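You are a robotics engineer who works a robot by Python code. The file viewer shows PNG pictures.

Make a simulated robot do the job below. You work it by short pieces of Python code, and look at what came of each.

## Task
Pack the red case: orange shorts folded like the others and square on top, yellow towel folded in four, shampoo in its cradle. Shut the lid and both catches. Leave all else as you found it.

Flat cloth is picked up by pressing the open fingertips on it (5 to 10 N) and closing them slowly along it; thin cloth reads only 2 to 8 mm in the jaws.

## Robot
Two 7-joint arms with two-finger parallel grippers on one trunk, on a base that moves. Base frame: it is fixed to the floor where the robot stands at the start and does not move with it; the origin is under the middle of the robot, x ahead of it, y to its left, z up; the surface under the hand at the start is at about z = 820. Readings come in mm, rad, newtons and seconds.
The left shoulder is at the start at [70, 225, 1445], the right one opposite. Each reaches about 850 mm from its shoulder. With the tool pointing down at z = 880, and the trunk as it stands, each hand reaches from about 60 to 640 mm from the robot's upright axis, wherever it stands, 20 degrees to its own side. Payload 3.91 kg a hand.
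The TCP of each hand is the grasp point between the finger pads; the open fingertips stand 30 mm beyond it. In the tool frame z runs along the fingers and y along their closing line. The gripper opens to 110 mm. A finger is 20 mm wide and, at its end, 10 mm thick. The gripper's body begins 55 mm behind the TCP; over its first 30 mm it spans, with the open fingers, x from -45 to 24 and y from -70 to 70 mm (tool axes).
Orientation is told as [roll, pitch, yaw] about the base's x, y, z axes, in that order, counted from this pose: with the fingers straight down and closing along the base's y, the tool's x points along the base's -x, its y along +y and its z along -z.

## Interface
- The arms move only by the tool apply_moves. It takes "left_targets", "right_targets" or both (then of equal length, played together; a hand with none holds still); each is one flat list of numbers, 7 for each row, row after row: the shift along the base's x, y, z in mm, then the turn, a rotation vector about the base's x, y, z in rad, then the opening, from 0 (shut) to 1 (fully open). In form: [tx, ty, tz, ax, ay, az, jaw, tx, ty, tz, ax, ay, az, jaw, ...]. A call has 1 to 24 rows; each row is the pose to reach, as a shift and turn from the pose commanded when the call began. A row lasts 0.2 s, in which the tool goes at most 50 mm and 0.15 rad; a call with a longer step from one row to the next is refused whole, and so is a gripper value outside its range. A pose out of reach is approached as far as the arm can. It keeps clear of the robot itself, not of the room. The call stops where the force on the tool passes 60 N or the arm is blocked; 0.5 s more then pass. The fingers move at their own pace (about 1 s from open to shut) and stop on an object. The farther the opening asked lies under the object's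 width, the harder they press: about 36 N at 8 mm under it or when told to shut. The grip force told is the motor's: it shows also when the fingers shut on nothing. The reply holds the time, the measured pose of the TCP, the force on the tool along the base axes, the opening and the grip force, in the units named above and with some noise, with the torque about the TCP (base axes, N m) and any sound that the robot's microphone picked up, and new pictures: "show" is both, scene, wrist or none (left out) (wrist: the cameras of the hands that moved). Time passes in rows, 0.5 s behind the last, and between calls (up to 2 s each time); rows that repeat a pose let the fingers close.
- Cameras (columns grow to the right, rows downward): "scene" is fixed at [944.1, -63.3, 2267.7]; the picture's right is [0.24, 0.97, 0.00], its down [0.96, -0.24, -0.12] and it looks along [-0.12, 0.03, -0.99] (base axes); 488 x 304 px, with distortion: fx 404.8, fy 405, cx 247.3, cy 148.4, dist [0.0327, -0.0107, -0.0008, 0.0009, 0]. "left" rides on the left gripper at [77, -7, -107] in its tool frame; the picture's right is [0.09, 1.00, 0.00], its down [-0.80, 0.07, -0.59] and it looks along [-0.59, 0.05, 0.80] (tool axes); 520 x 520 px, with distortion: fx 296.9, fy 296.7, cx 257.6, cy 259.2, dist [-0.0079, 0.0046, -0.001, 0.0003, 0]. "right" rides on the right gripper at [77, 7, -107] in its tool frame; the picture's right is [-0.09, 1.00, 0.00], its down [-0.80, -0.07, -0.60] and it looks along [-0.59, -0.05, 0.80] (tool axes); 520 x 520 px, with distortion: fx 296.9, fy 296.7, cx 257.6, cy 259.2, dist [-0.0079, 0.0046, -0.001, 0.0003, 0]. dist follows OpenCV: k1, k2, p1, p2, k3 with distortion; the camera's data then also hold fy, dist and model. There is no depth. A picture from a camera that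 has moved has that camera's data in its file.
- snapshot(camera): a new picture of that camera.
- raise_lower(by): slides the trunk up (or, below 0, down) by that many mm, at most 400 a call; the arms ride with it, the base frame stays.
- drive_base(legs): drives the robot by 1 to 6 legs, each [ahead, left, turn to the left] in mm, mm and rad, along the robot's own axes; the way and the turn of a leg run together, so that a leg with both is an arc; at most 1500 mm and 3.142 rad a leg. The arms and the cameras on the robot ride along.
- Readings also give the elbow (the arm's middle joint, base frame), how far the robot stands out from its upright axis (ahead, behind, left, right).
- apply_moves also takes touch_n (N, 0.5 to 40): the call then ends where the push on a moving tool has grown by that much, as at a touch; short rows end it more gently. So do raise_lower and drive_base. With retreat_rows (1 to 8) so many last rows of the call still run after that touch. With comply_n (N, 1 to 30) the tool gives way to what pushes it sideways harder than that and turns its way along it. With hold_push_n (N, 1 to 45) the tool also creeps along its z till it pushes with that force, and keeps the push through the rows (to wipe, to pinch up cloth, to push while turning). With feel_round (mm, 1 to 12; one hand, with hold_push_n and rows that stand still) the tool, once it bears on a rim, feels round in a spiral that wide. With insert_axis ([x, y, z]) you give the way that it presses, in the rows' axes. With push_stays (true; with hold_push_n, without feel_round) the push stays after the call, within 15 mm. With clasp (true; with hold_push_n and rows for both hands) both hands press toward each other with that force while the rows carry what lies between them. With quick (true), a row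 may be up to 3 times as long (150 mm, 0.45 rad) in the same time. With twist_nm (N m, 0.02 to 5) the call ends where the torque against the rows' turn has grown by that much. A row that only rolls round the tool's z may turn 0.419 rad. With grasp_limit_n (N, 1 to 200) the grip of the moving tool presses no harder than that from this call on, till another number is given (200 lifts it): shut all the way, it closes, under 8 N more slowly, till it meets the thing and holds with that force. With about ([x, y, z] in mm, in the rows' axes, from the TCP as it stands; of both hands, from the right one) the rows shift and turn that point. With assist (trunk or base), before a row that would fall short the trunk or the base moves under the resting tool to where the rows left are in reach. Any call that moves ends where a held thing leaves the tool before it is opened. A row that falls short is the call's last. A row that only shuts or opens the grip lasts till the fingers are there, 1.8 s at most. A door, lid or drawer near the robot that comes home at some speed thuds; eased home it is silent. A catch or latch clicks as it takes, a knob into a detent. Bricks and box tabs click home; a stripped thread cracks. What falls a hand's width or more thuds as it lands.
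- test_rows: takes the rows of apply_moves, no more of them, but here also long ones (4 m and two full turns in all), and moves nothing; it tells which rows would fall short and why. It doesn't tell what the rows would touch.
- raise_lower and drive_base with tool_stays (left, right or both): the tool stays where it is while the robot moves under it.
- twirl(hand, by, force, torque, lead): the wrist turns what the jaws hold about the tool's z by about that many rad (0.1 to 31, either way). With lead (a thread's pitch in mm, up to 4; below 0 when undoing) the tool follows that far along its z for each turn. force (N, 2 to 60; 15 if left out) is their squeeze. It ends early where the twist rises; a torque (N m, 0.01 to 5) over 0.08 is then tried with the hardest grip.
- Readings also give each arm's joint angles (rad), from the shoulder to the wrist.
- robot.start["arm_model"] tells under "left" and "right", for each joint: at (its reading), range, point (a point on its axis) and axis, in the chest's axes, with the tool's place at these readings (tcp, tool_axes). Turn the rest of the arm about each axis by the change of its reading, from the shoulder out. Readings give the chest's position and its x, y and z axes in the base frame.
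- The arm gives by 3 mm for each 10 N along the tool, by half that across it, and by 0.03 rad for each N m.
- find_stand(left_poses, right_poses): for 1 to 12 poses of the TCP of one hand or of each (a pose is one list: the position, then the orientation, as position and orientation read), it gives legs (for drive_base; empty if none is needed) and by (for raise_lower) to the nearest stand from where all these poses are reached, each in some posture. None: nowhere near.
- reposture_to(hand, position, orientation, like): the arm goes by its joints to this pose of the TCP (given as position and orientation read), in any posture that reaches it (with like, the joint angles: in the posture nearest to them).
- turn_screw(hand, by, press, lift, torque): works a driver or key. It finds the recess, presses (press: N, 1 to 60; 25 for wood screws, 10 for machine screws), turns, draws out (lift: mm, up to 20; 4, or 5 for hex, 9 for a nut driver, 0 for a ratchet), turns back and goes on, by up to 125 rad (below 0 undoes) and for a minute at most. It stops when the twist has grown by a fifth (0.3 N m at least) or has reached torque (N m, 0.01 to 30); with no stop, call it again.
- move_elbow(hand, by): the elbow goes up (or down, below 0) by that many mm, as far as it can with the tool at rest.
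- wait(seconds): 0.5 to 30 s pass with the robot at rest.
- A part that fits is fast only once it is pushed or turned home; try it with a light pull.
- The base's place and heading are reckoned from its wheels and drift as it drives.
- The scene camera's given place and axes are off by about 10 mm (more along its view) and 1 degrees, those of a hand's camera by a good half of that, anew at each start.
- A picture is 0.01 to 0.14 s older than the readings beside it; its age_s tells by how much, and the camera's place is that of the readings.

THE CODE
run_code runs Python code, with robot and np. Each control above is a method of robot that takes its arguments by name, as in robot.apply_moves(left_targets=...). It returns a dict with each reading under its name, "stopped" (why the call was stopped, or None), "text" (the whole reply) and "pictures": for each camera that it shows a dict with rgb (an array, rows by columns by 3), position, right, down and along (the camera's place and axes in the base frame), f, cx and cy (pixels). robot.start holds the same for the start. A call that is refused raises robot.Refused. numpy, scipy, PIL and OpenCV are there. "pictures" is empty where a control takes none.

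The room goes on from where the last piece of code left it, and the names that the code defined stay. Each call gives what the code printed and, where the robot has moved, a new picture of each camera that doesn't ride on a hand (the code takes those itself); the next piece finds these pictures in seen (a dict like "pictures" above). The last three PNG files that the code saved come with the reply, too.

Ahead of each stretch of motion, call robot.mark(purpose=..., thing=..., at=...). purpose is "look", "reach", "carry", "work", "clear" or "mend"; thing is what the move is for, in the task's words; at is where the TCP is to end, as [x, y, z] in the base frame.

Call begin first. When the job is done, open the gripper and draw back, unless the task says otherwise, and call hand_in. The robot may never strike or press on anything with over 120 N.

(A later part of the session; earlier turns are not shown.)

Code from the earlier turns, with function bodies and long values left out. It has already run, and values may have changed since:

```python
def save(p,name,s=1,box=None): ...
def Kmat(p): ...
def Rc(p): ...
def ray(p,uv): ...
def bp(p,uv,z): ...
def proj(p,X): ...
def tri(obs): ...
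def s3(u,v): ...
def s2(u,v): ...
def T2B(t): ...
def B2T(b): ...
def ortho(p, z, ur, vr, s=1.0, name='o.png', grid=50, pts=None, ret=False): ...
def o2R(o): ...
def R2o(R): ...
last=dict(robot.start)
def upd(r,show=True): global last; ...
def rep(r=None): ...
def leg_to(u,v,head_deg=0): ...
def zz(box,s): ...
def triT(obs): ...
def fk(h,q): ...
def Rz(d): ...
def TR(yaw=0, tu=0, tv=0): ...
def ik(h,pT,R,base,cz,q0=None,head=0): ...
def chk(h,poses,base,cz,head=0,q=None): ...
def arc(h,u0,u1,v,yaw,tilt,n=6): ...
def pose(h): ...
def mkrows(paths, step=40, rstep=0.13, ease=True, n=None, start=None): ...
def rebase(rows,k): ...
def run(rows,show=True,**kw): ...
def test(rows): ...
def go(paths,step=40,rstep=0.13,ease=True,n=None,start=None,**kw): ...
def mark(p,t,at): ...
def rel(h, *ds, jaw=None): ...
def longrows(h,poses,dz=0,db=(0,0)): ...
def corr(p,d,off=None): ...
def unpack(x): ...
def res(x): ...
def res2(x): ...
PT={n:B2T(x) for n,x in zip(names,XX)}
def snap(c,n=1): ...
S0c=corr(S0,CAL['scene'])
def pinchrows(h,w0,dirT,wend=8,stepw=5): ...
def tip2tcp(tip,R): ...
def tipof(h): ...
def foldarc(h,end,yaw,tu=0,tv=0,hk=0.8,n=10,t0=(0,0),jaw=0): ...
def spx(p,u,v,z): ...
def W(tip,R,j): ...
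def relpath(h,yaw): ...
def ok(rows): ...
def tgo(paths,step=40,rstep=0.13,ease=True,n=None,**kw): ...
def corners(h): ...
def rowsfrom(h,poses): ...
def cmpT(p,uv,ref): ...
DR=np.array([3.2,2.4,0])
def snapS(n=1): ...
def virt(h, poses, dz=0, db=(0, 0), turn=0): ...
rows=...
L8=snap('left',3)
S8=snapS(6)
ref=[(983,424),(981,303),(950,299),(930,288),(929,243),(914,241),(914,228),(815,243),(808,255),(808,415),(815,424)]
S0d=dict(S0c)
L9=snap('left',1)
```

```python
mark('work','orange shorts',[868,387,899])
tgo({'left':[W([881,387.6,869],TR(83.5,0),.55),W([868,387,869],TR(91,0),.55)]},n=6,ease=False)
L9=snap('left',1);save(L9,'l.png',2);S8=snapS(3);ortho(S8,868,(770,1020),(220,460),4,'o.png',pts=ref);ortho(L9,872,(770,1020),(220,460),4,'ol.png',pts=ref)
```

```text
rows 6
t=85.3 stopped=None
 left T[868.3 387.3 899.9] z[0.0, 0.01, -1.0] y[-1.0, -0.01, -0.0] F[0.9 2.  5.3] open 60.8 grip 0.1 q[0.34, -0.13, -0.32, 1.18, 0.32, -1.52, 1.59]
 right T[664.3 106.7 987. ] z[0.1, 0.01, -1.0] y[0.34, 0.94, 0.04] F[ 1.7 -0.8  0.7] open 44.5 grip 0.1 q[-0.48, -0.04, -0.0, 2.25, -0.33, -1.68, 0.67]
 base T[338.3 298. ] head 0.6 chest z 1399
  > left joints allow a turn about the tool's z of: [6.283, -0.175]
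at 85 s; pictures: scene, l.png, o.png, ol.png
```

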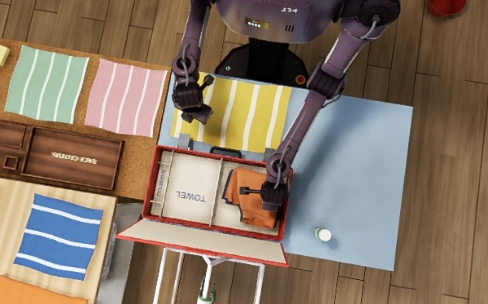

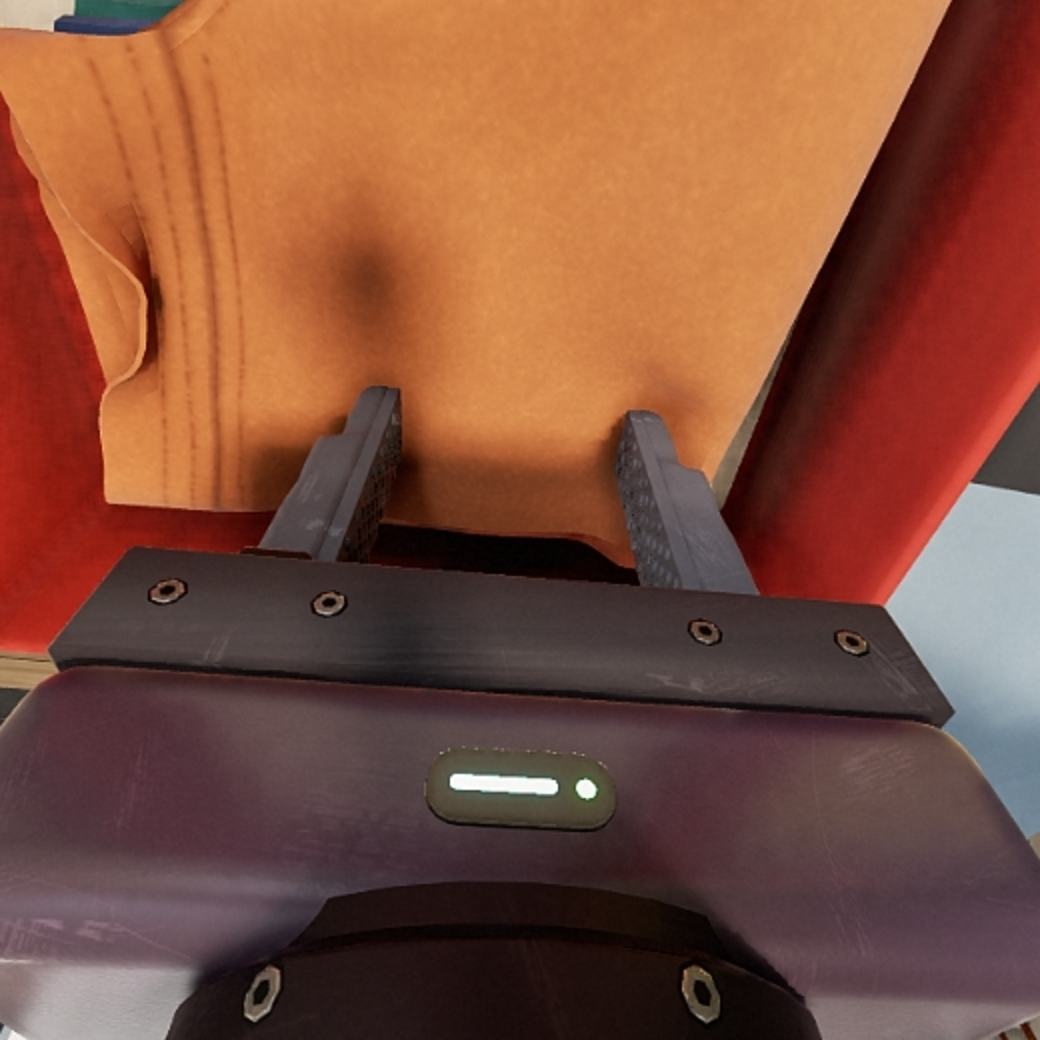

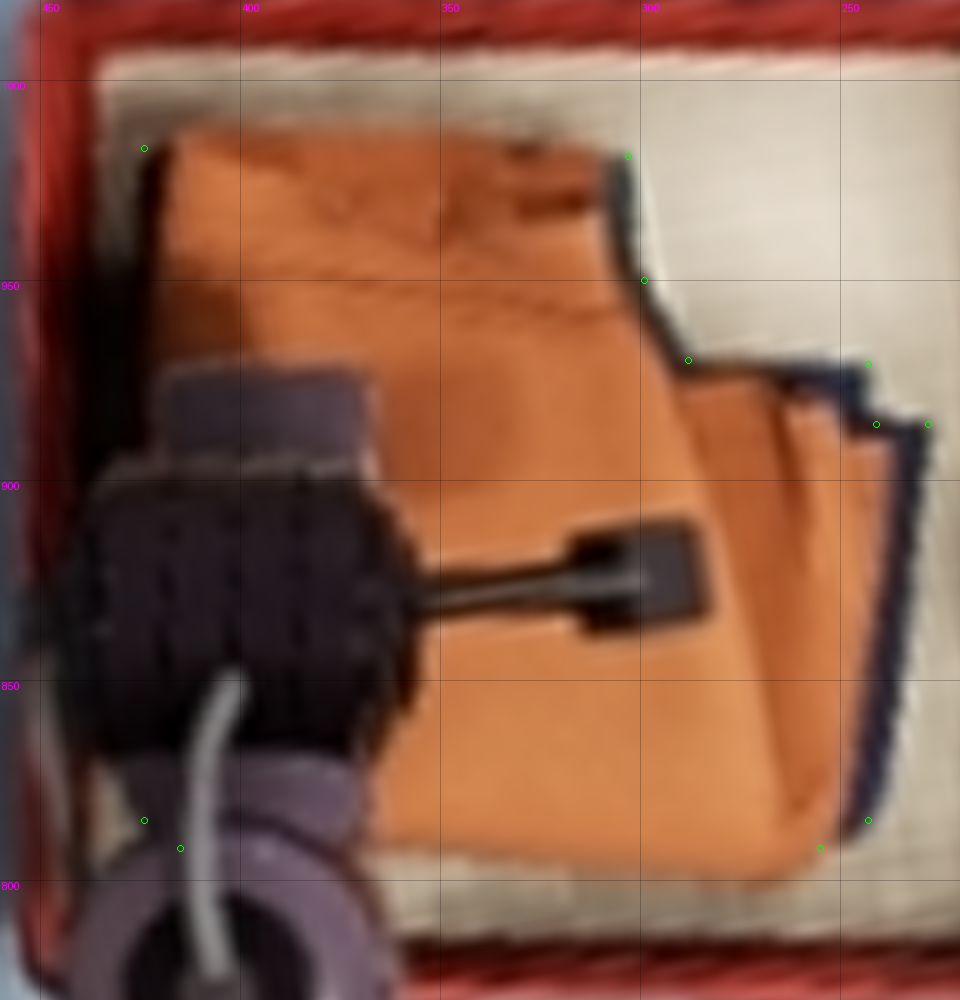

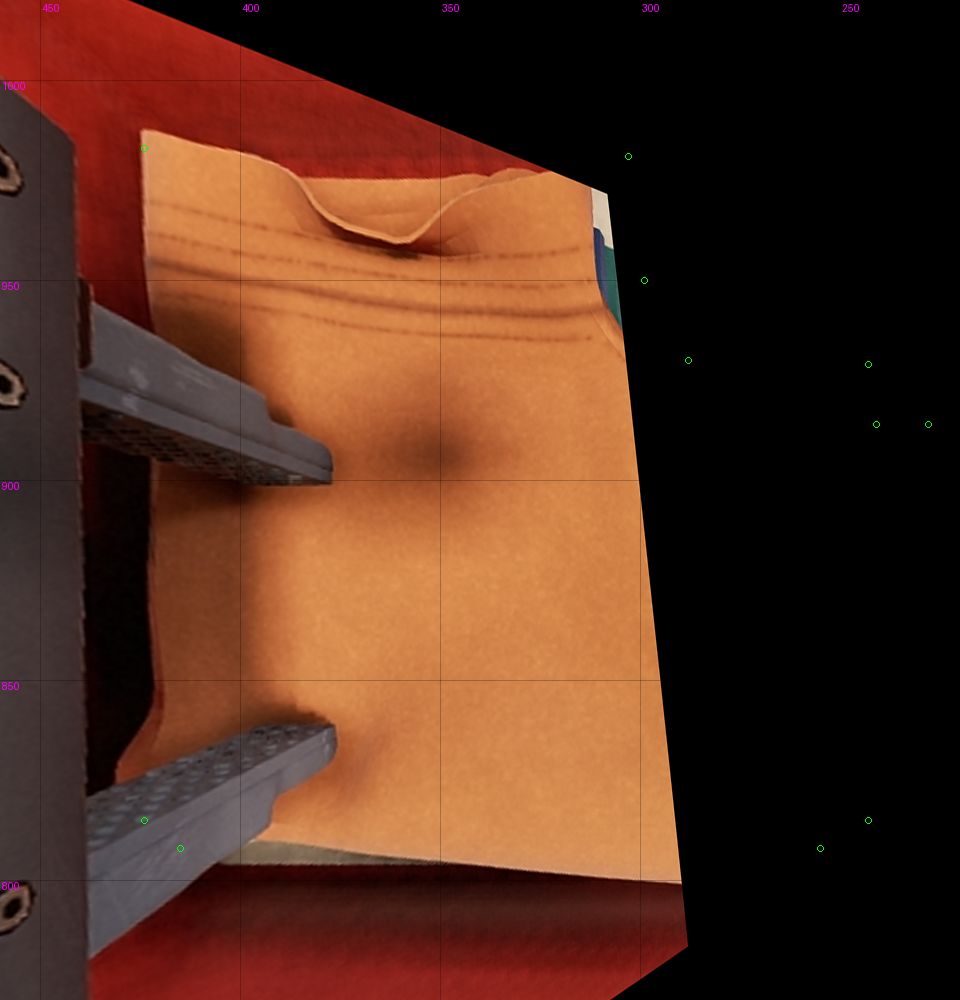

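```python
ortho(S8,823,(440,780),(-60,460),2.6,'o.png')
def towelpath(v,yaw):
    P_=[([503,v,850],70),([503,v,822],70),([472,v,822],70),([430,v,850],62),([470,v,915],42),([550,v,925],18),([610,v,885],-3),([635,v,838],-12),([670,v,845],0)]
    return [(tip2tcp(p,TR(yaw,t)).round(),TR(yaw,t)) for p,t in P_]
for base,cz in(((70,205),1340),((120,205),1399)):
    print(base,cz)
    chk('left',towelpath(392,90),base,cz)
    chk('right',towelpath(22,-90),base,cz)
```

```text
(70, 205) 1340
l [475. 392. 860.] err 0.0 0.000 [-0.46, 0.45, -0.61, 1.76, 0.65, -0.05, 1.91] elbow [  34.  554. 1086.]
l [475. 392. 832.] err 0.0 0.000 [-0.43, 0.41, -0.62, 1.64, 0.65, 0.01, 1.94] elbow [  42.  545. 1079.]
l [444. 392. 832.] err 0.0 0.000 [-0.48, 0.46, -0.68, 1.67, 0.73, 0.03, 1.96] elbow [  30.  556. 1089.]
l [404. 392. 864.] err 0.0 0.000 [-0.54, 0.64, -0.8, 1.92, 0.85, -0.2, 1.95] elbow [  27.  603. 1119.]
l [450. 392. 937.] err 0.0 0.000 [-0.45, 0.69, -0.57, 2.25, 0.51, -0.93, 1.98] elbow [  55.  618. 1119.]
l [541. 392. 954.] err 0.0 0.000 [-0.06, 0.1, -0.24, 1.97, 0.33, -1.58, 1.5] elbow [ 144.  459. 1041.]
l [612. 392. 915.] err 0.0 0.000 [0.36, -0.01, -0.16, 1.36, 0.27, -1.79, 1.46] elbow [ 267.  428. 1068.]
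l [641. 392. 867.] err 0.0 0.000 [0.59, -0.06, -0.09, 0.89, 0.22, -1.69, 1.46] elbow [ 326.  415. 1104.]
l [670. 392. 875.] err 0.0 0.000 [0.53, -0.05, -0.08, 1.01, 0.13, -1.55, 1.54] elbow [ 312.  417. 1094.]
r [475.  22. 860.] err 0.0 0.000 [-0.64, 0.06, -0.17, 1.79, 0.18, 0.07, 1.59] elbow [ -20.  -29. 1087.]
r [475.  22. 832.] err 0.0 0.000 [-0.56, 0.18, -0.31, 1.67, 0.34, 0.11, 1.72] elbow [   1.  -63. 1079.]
r [444.  22. 832.] err 0.0 0.000 [-0.59, 0.31, -0.45, 1.7, 0.51, 0.11, 1.82] elbow [  -4.  -99. 1091.]
r [404.  22. 864.] err 0.0 0.000 [-0.61, 0.59, -0.69, 1.93, 0.76, -0.17, 1.92] elbow [   8. -172. 1121.]
r [450.  22. 937.] err 0.0 0.000 [-0.49, 0.66, -0.51, 2.25, 0.47, -0.92, 1.96] elbow [  43. -191. 1117.]
r [541.  22. 954.] err 0.0 0.000 [-0.07, 0.09, -0.22, 1.97, 0.3, -1.58, 1.5] elbow [ 142.  -38. 1041.]
r [612.  22. 915.] err 0.0 0.000 [0.36, -0.01, -0.15, 1.37, 0.25, -1.79, 1.46] elbow [ 267.  -11. 1067.]
r [641.  22. 867.] err 0.0 0.000 [0.59, -0.05, -0.09, 0.89, 0.21, -1.7, 1.46] elbow [ 325.    2. 1103.]
r [670.  22. 875.] err 0.0 0.000 [0.53, -0.05, -0.07, 1.01, 0.12, -1.55, 1.54] elbow [ 312.   -0. 1093.]
(120, 205) 1399
l [475. 392. 860.] err 0.0 0.000 [-0.49, 0.4, -0.67, 1.56, 0.72, 0.14, 1.98] elbow [  74.  540. 1144.]
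l [475. 392. 832.] err 0.0 0.000 [-0.45, 0.34, -0.65, 1.43, 0.7, 0.21, 2.01] elbow [  81.  524. 1134.]
l [444. 392. 832.] err 0.0 0.000 [-0.51, 0.36, -0.67, 1.45, 0.75, 0.24, 2.02] elbow [  66.  528. 1143.]
l [404. 392. 864.] err 0.0 0.000 [-0.59, 0.55, -0.82, 1.71, 0.86, -0.01, 2.02] elbow [  58.  580. 1172.]
l [450. 392. 937.] err 0.0 0.000 [-0.48, 0.77, -0.77, 2.14, 0.68, -0.73, 2.02] elbow [ 102.  633. 1193.]
l [541. 392. 954.] err 0.0 0.000 [-0.27, 0.09, -0.22, 1.99, 0.24, -1.39, 1.56] elbow [ 131.  458. 1106.]
l [612. 392. 915.] err 0.0 0.000 [0.18, -0.01, -0.15, 1.44, 0.22, -1.67, 1.49] elbow [ 265.  428. 1108.]
l [641. 392. 867.] err 0.0 0.000 [0.41, -0.05, -0.08, 0.98, 0.14, -1.61, 1.53] elbow [ 331.  417. 1134.]
l [670. 392. 875.] err 0.0 0.000 [0.36, -0.03, -0.08, 1.09, 0.01, -1.46, 1.65] elbow [ 316.  423. 1126.]
r [475.  22. 860.] err 0.0 0.000 [-0.67, 0.03, -0.16, 1.61, 0.17, 0.28, 1.6] elbow [  21.  -23. 1152.]
r [475.  22. 832.] err 0.0 0.000 [-0.58, 0.14, -0.3, 1.47, 0.35, 0.32, 1.75] elbow [  45.  -51. 1139.]
r [444.  22. 832.] err 0.0 0.000 [-0.61, 0.24, -0.44, 1.48, 0.52, 0.33, 1.86] elbow [  39.  -78. 1148.]
r [404.  22. 864.] err 0.0 0.000 [-0.65, 0.51, -0.71, 1.72, 0.78, 0.03, 1.98] elbow [  42. -151. 1176.]
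r [450.  22. 937.] err 0.0 0.000 [-0.52, 0.76, -0.71, 2.14, 0.65, -0.72, 2.01] elbow [  92. -212. 1194.]
r [541.  22. 954.] err 0.0 0.000 [-0.28, 0.09, -0.19, 1.99, 0.21, -1.39, 1.57] elbow [ 129.  -37. 1106.]
r [612.  22. 915.] err 0.0 0.000 [0.17, -0.01, -0.13, 1.44, 0.2, -1.67, 1.5] elbow [ 264.  -10. 1108.]
r [641.  22. 867.] err 0.0 0.000 [0.41, -0.05, -0.07, 0.99, 0.12, -1.61, 1.53] elbow [ 330.   -0. 1133.]
r [670.  22. 875.] err 0.0 0.000 [0.36, -0.03, -0.07, 1.1, -0.0, -1.46, 1.65] elbow [ 316.   -6. 1126.]
at 85 s; pictures: o.png
```

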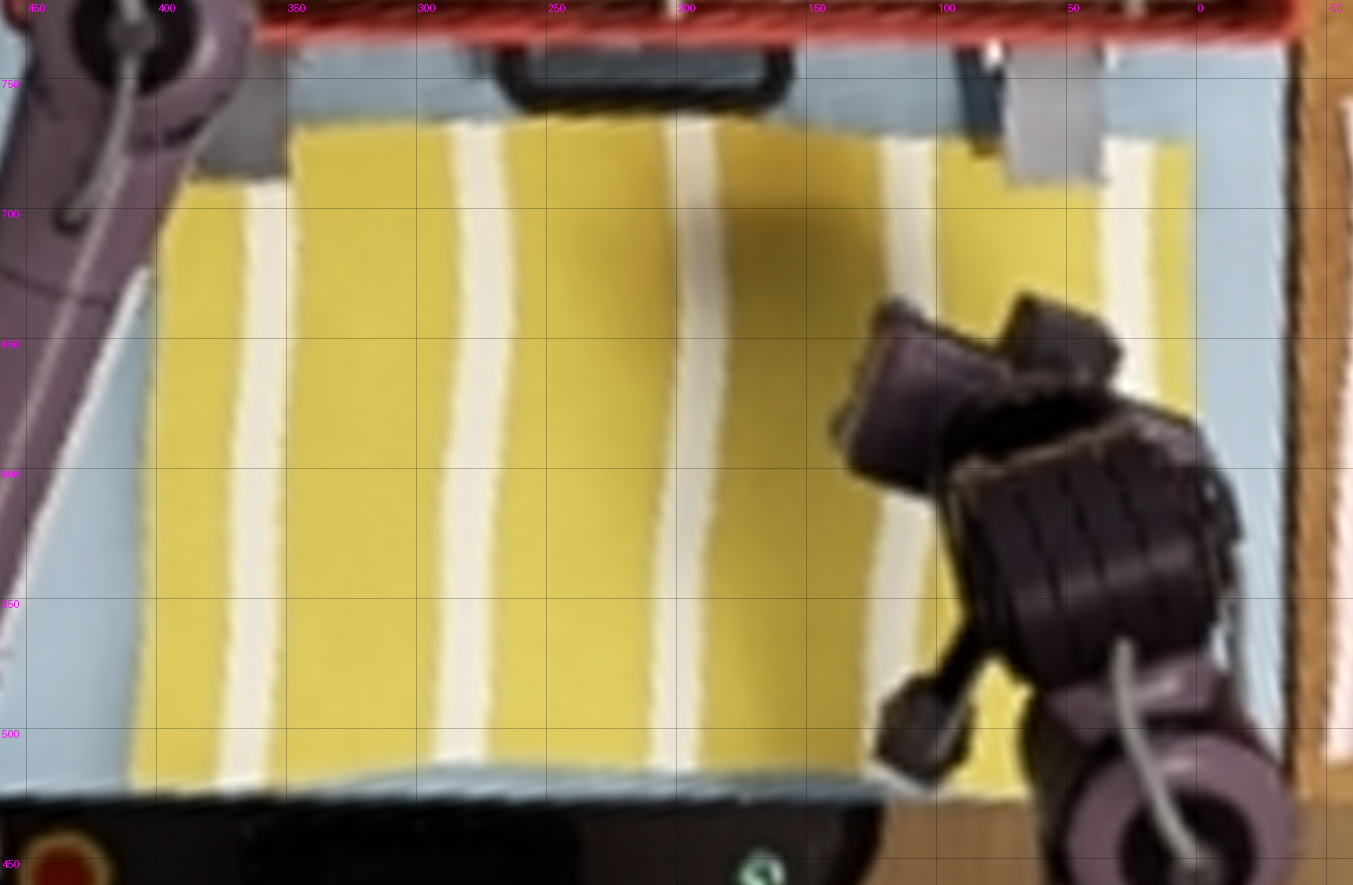

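```python
mark('clear','orange shorts',[835,440,985])
tgo({'left':[W([866,389,915],TR(91,2),.6),W([840,440,958],TR(90,12),.7)]},step=30,show=False)
mark('reach','yellow towel',[617,347,985])
upd(robot.drive_base(legs=[leg_to(122,208)]))
S9=snapS(6);ortho(S9,868,(770,1020),(220,460),4,'o.png',pts=ref)
L10=snap('left',2);R10=snap('right',2);save(L10,'l.png',2);save(R10,'r.png',2)
```

```text
t=89.3 stopped=None
 left T[614.8 348.7 986.6] z[0.2, -0.0, -0.98] y[-0.98, 0.0, -0.2] F[-1.4 -0.3  0.9] open 76.8 grip 0.1 q[0.1, 0.05, -0.35, 1.74, 0.38, -1.63, 1.53]
 right T[445.2  15.8 987.2] z[0.1, 0.01, -1.0] y[0.35, 0.94, 0.04] F[1.7 0.1 0.8] open 44.5 grip 0.1 q[-0.48, -0.04, -0.0, 2.25, -0.33, -1.68, 0.67]
 base T[121.4 209.4] head 0.7 chest z 1399
at 89 s; pictures: scene, o.png, l.png, r.png
```

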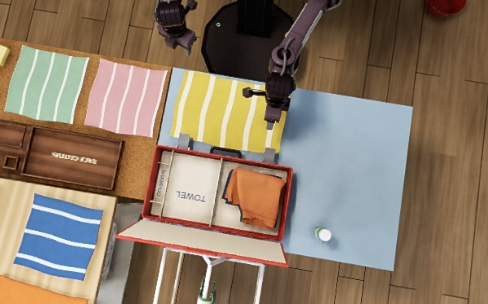

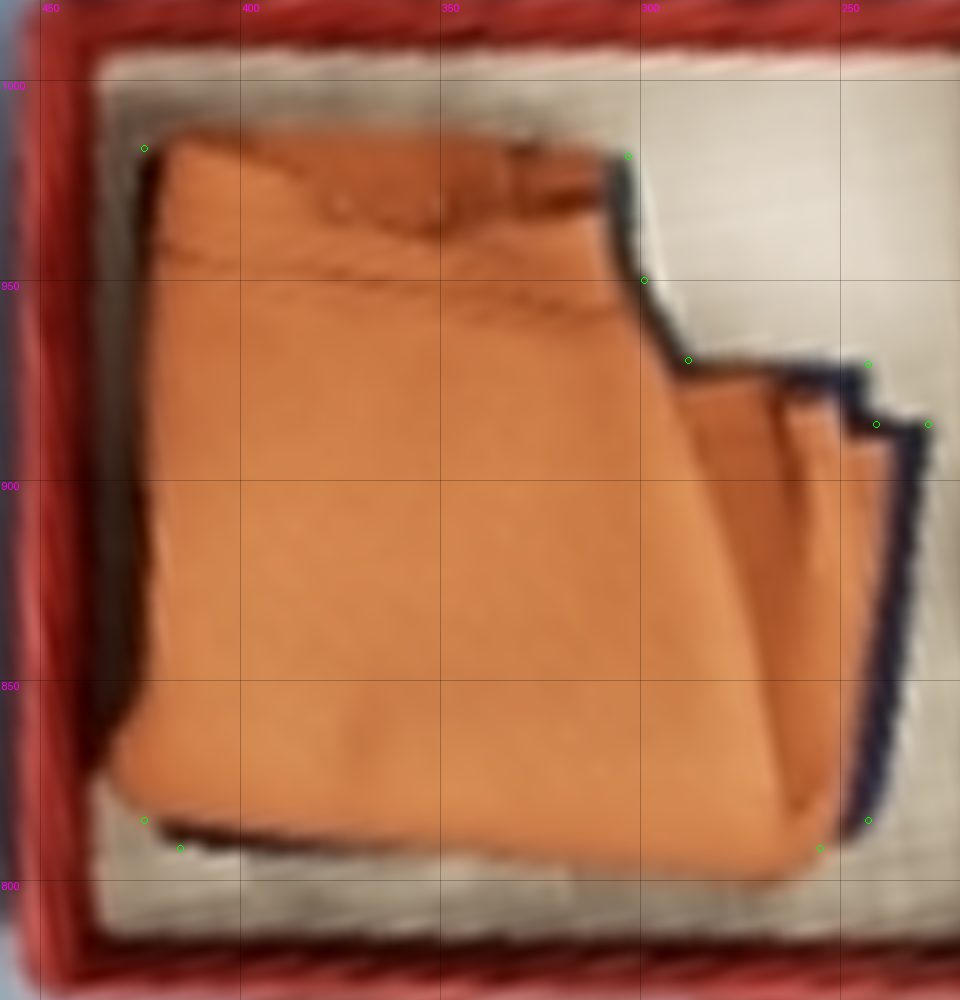

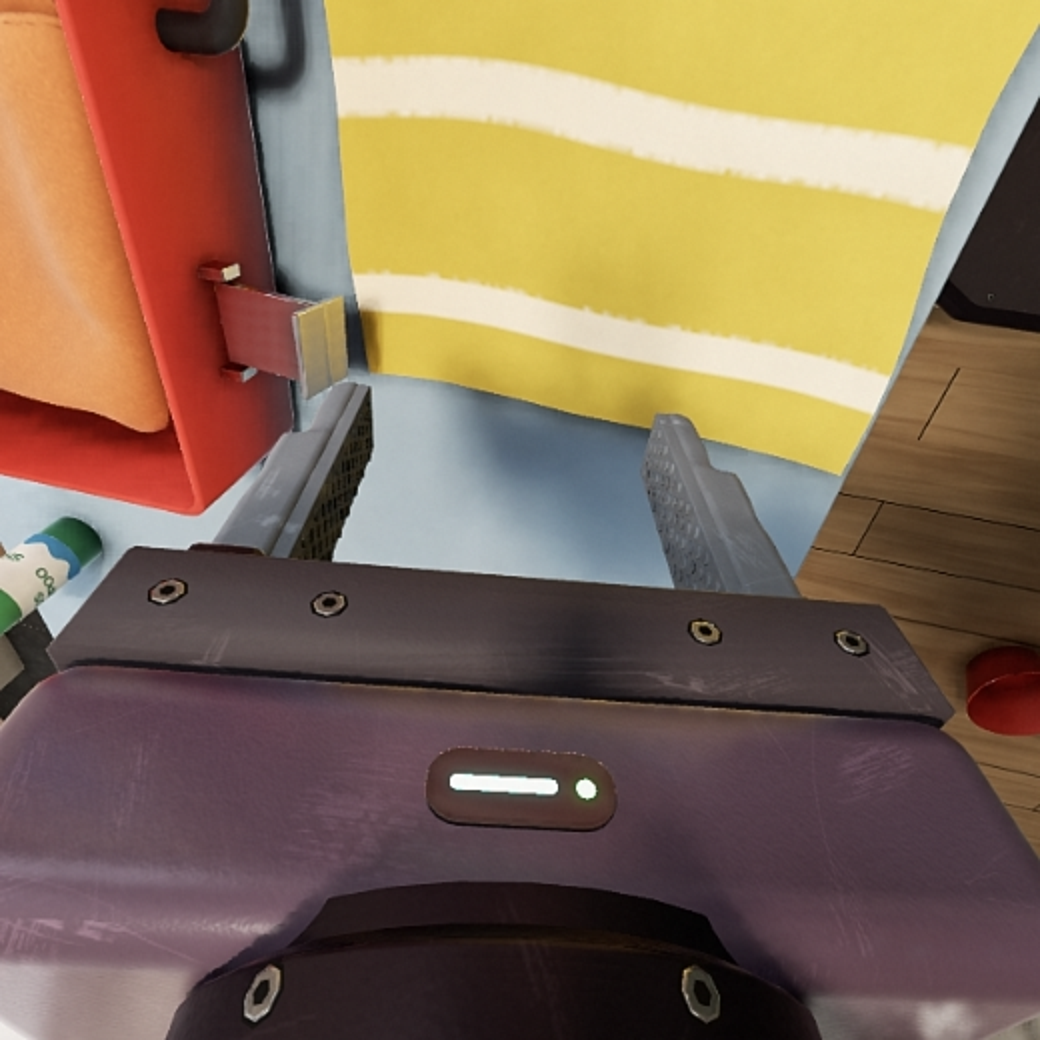

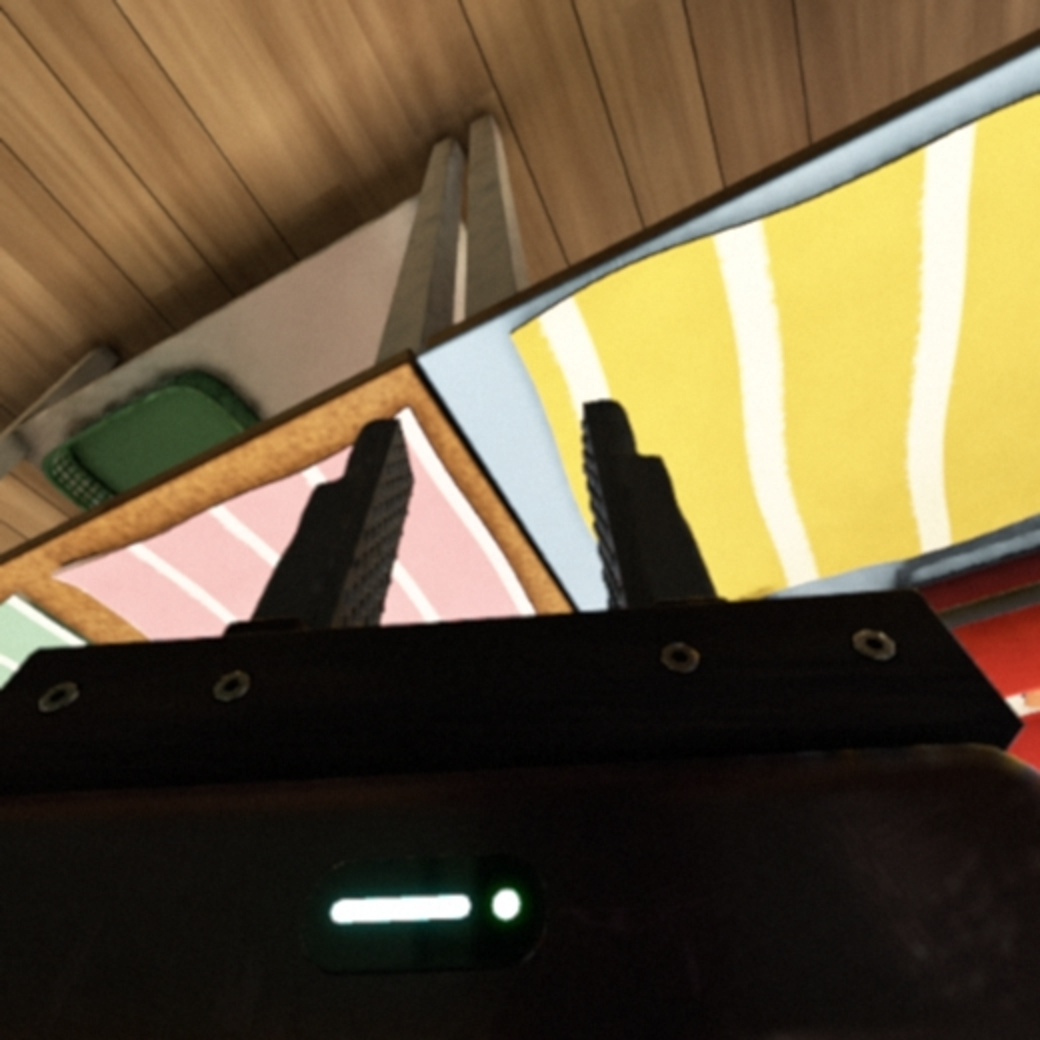

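```python
f=lambda p,uv,z:B2T(bp(p,s2(*uv),z))
print('L near corner',f(L10,(841,476),822),'far',f(L10,(370,373),822),'edge',f(L10,(797,583),820),f(L10,(935,302),820),f(L10,(1036,30),820))
print('R near corner',f(R10,(511,333),822),'table corner',f(R10,(416,357),820),'edge',f(R10,(700,205),820),f(R10,(1035,42),820),'lower edge',f(R10,(700,195),800),f(R10,(1035,29),800),'leg foot',f(R10,(470,122),0),f(R10,(492,112),0))
cmpT(L10,s2(293,316),PT['catchL2']);cmpT(L10,s2(307,399),PT['catchL1']);cmpT(L10,s2(197,516),PT['caseFL'])
ortho(R10,822,(440,760),(-60,260),3,'or.png',grid=25);ortho(L10,822,(440,760),(160,480),3,'ol.png',grid=25)
save(L10,'l.png',8,(85,115,195,215))
```

```text
L near corner [477.6 412.5 822. ] far [723.6 403.9 822. ] edge [471.8 484.8 820. ] [474.3 327.8 820. ] [485.3 242.2 820. ]
R near corner [478.6  13.3 822. ] table corner [469.6 -32.5 820. ] edge [465.4 107.  820. ] [467.2 231.2 820. ] lower edge [468.6 112.1 800. ] [470.  244.2 800. ] leg foot [487.3 -16.5   0. ] [490.8  19.5   0. ]
[720.2 351.2 895.4] ref [717.7 345.7 895.4] d [2.6 5.5]
[717.5 384.3 897.3] ref [717.6 380.3 897.3] d [-0.1  4. ]
[776.4 451.6 908.3] ref [773.  445.9 908.3] d [3.4 5.7]
at 89 s; pictures: or.png, ol.png, l.png
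```

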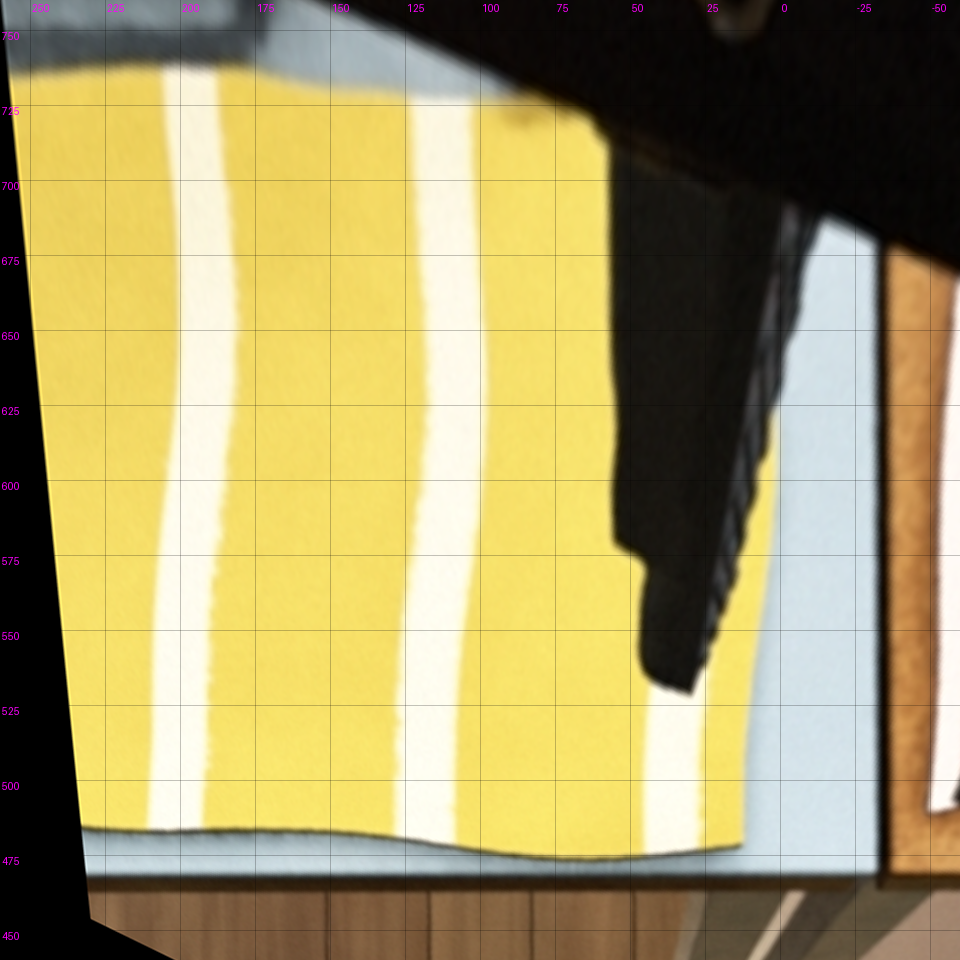

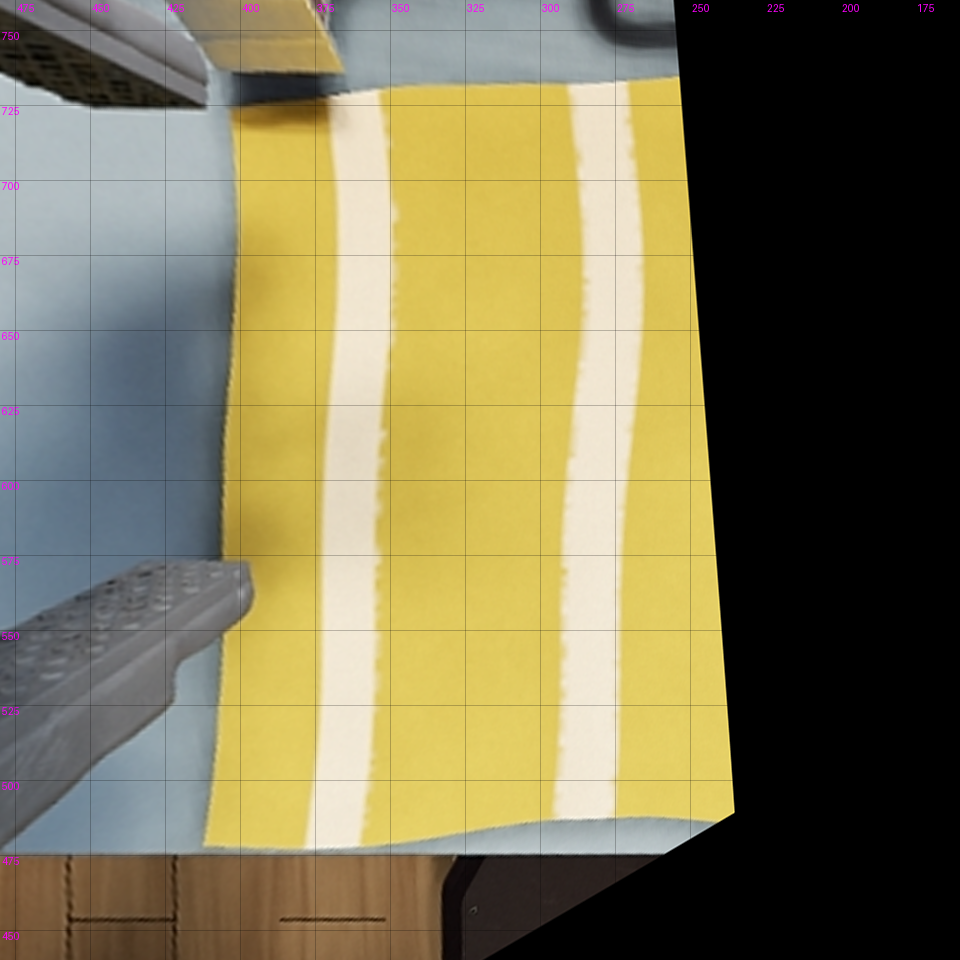

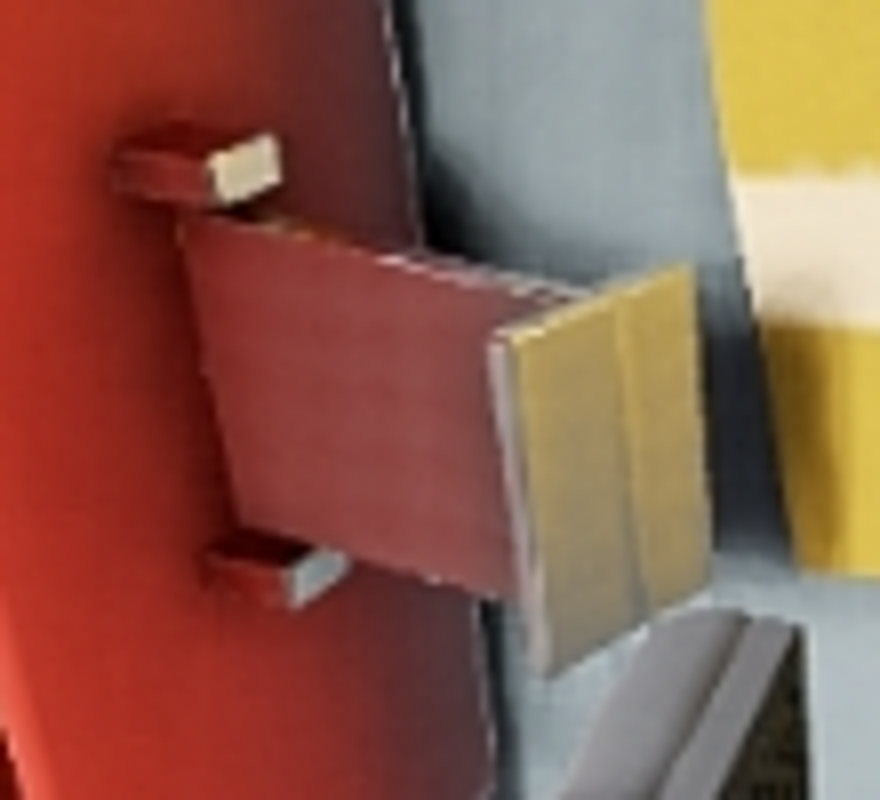

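```python
YAW={'left':90,'right':-90}
def UP(h,c,t,w):
    # pose by the upper finger's pad corner c, lean t, opening w
    n=np.array([np.cos(np.radians(t)),0,np.sin(np.radians(t))]);return W(np.array(c,float)-n*w/2,TR(YAW[h],t),w/110)
def upper(h):
    p,R=pose(h);w=last[h+'_opening'];c=[p+R@np.array([0,s*w/2,30]) for s in(1,-1)];return max(c,key=lambda x:x[2]),min(c,key=lambda x:x[2])
mark('reach','yellow towel',[459,398,800])
tgo({'left':[UP('left',[550,380,945],38,84),UP('left',[490,396,895],64,88),UP('left',[490,398,855],70,88),UP('left',[501,398,832],70,88)],
     'right':[W([470,20,935],TR(-58,32),.7),UP('right',[482,26,895],62,88),UP('right',[484,27,855],70,88),UP('right',[497,27,832],70,88)]},step=35)
print(upper('left'),upper('right'))
L11=snap('left',2);R11=snap('right',2);save(L11,'l.png',2);save(R11,'r.png',2)
```

```text
rows 16
t=93.0 stopped=None
 left T[457.2 398.4 801. ] z[0.94, -0.0, -0.34] y[-0.34, -0.0, -0.94] F[0.6 0.5 4. ] open 88.0 grip 0.0 q[-0.54, 0.13, -0.33, 1.33, 0.37, 0.42, 1.79]
 right T[453.8  27.5 800.7] z[0.94, -0.0, -0.34] y[0.34, -0.0, 0.94] F[-1.5  2.6  4. ] open 87.7 grip 0.1 q[-0.56, 0.07, -0.26, 1.34, 0.3, 0.44, 1.72]
 base T[121.5 209.4] head 0.7 chest z 1399
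  > left joints allow a turn about the tool's z of: [5.585, -1.571]
  > right joints allow a turn about the tool's z of: [1.396, -5.585]
(array([500.4, 398.4, 832.2]), array([470.5, 398.3, 749.4])) (array([496.9,  27.4, 831.7]), array([467. ,  27.6, 749.2]))
at 93 s; pictures: scene, l.png, r.png
```

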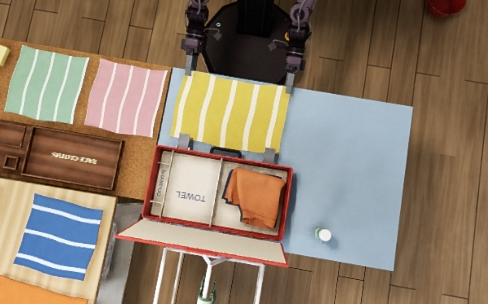

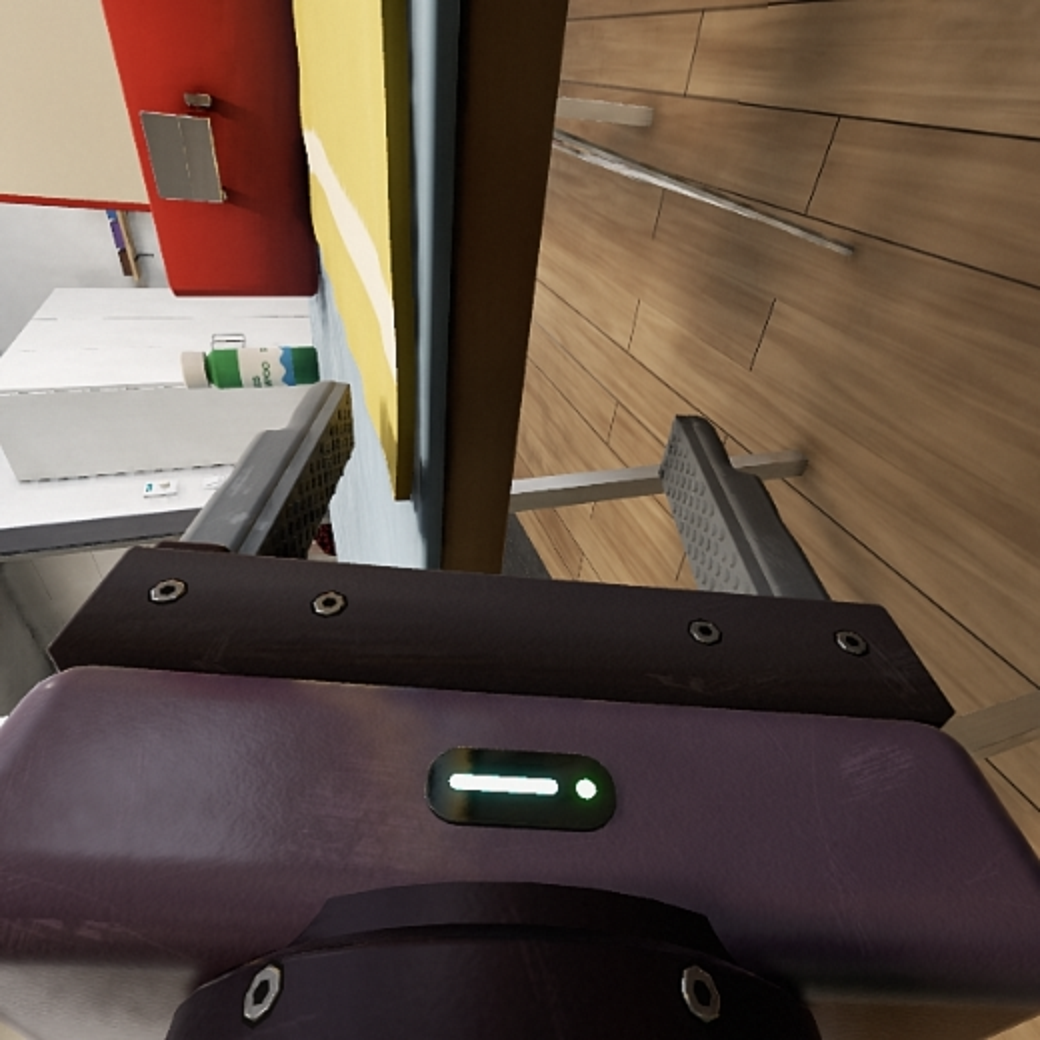

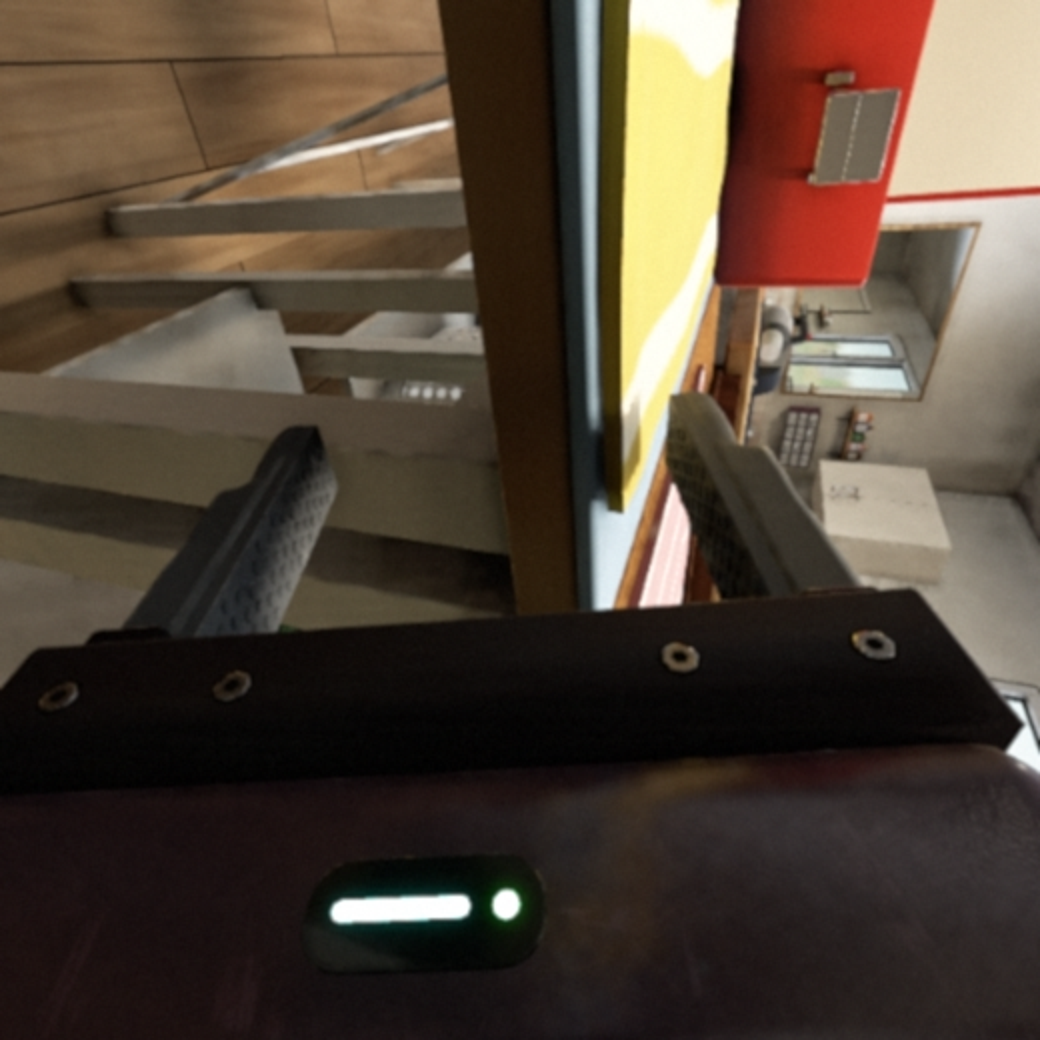

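```python
print('L corner top',triT([(L10,s2(841,476)),(L11,s2(395,499))]),'R corner top',triT([(R10,s2(511,333)),(R11,s2(622,512))]))
print('edge L',f(L11,(441,565),820),f(L11,(458,60),820),'edge R',f(R11,(580,605),820),f(R11,(553,60),820))
print('towel bottom L',f(L11,(410,499),820.3),'R',f(R11,(609,512),820.3))
F0={h:B2T(last[h+'_contact_force']) for h in YAW}
mark('reach','yellow towel',[459,398,792])
r=run({h:rel(h,(1,0,-4),(1,0,-6),(1,0,-7.5),(1,0,-9),(1,0,-10.5)) for h in YAW},touch_n=5)
print(upper('left'),upper('right'),{h:B2T(last[h+'_contact_force'])-F0[h] for h in YAW})
L12=snap('left',1);R12=snap('right',1);save(L12,'l.png',4,(110,140,310,300));save(R12,'r.png',4,(210,140,410,300))
```

```text
L corner top (array([478.3, 411.7, 823.6]), [array([-0., -0.]), array([-0., -0.])]) R corner top (array([477.9,  13.4, 823.6]), [array([-0.2, -0.1]), array([ 0.1, -0.3])])
edge L [442.5 404.5 820. ] [441.7 318.8 820. ] edge R [449.3   7.3 820. ] [449.  104.1 820. ]
towel bottom L [474.7 409.6 820.3] R [477.5  13.  820.3]
rows 5
t=94.4 stopped=None
 left T[458.3 398.6 791.6] z[0.94, -0.0, -0.34] y[-0.34, -0.0, -0.94] F[1.5 0.6 6.6] open 88.3 grip 1.3 q[-0.51, 0.12, -0.32, 1.27, 0.36, 0.45, 1.8]
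 right T[454.7  27.3 791.9] z[0.94, -0.0, -0.34] y[0.34, -0.0, 0.94] F[-0.7  2.1  8. ] open 88.3 grip 1.6 q[-0.54, 0.06, -0.25, 1.28, 0.3, 0.47, 1.72]
 base T[121.4 209.4] head 0.7 chest z 1399
  > left joints allow a turn about the tool's z of: [5.76, -1.571]
  > right joints allow a turn about the tool's z of: [1.396, -5.76]
(array([501.4, 398.6, 823.1]), array([471.8, 398.4, 739.9])) (array([497.8,  27.2, 823.4]), array([468.1,  27.5, 740.2])) {'left': array([0.9, 0.2, 2.6]), 'right': array([ 0.9, -0.5,  4. ])}
at 94 s; pictures: scene, l.png, r.png
```

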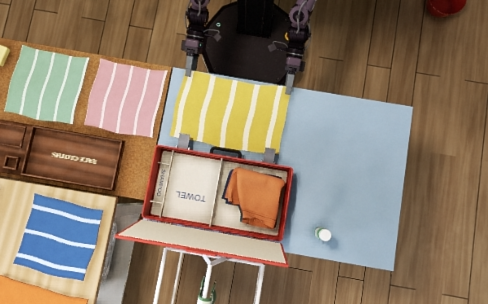

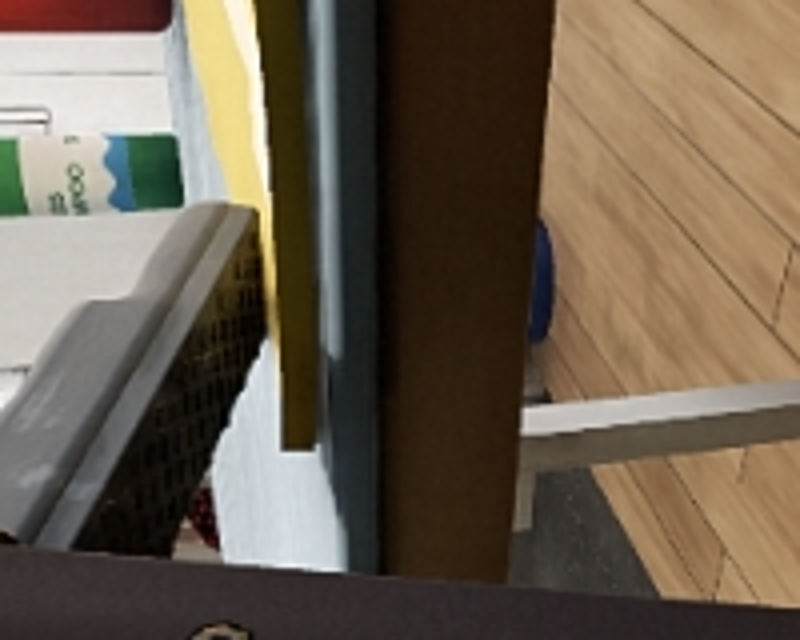

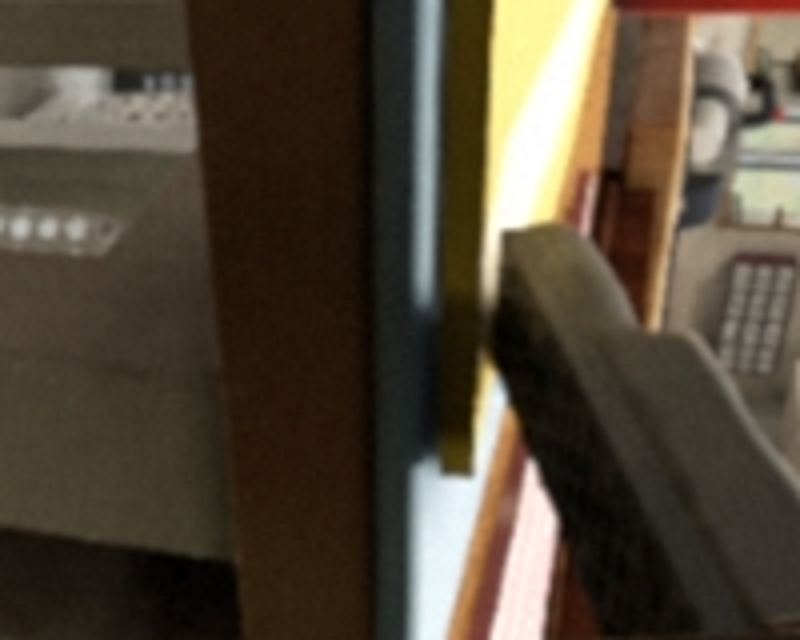

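```python
mark('work','yellow towel',[429,398,792])
r=run({'left':rel('left',*[(-29.5*k/5,0,-.2) for k in range(1,6)]),'right':rel('right',*[(-31*k/5,0,0) for k in range(1,6)])})
print(upper('left'),upper('right'))
L12=snap('left',1);R12=snap('right',1);save(L12,'l.png',3,(110,40,370,300));save(R12,'r.png',3,(150,40,410,300))
```

```text
rows 5
t=96.5 stopped=None
 left T[429.3 397.9 791.5] z[0.94, -0.0, -0.34] y[-0.34, -0.0, -0.94] F[2.8 1.3 5.7] open 88.3 grip 1.9 q[-0.57, 0.12, -0.32, 1.29, 0.38, 0.49, 1.79]
 right T[423.4  27.7 789.5] z[0.94, -0.0, -0.34] y[0.34, -0.0, 0.94] F[0.7 1.7 5.2] open 88.0 grip 0.1 q[-0.6, 0.07, -0.28, 1.3, 0.34, 0.51, 1.75]
 base T[121.4 209.4] head 0.7 chest z 1399
  > left joints allow a turn about the tool's z of: [5.585, -1.571]
  > right joints allow a turn about the tool's z of: [1.396, -5.585]
(array([472.3, 397.9, 823. ]), array([442.7, 397.7, 739.8])) (array([466.7,  27.5, 820.5]), array([436.5,  27.7, 737.9]))
at 97 s; pictures: scene, l.png, r.png
```

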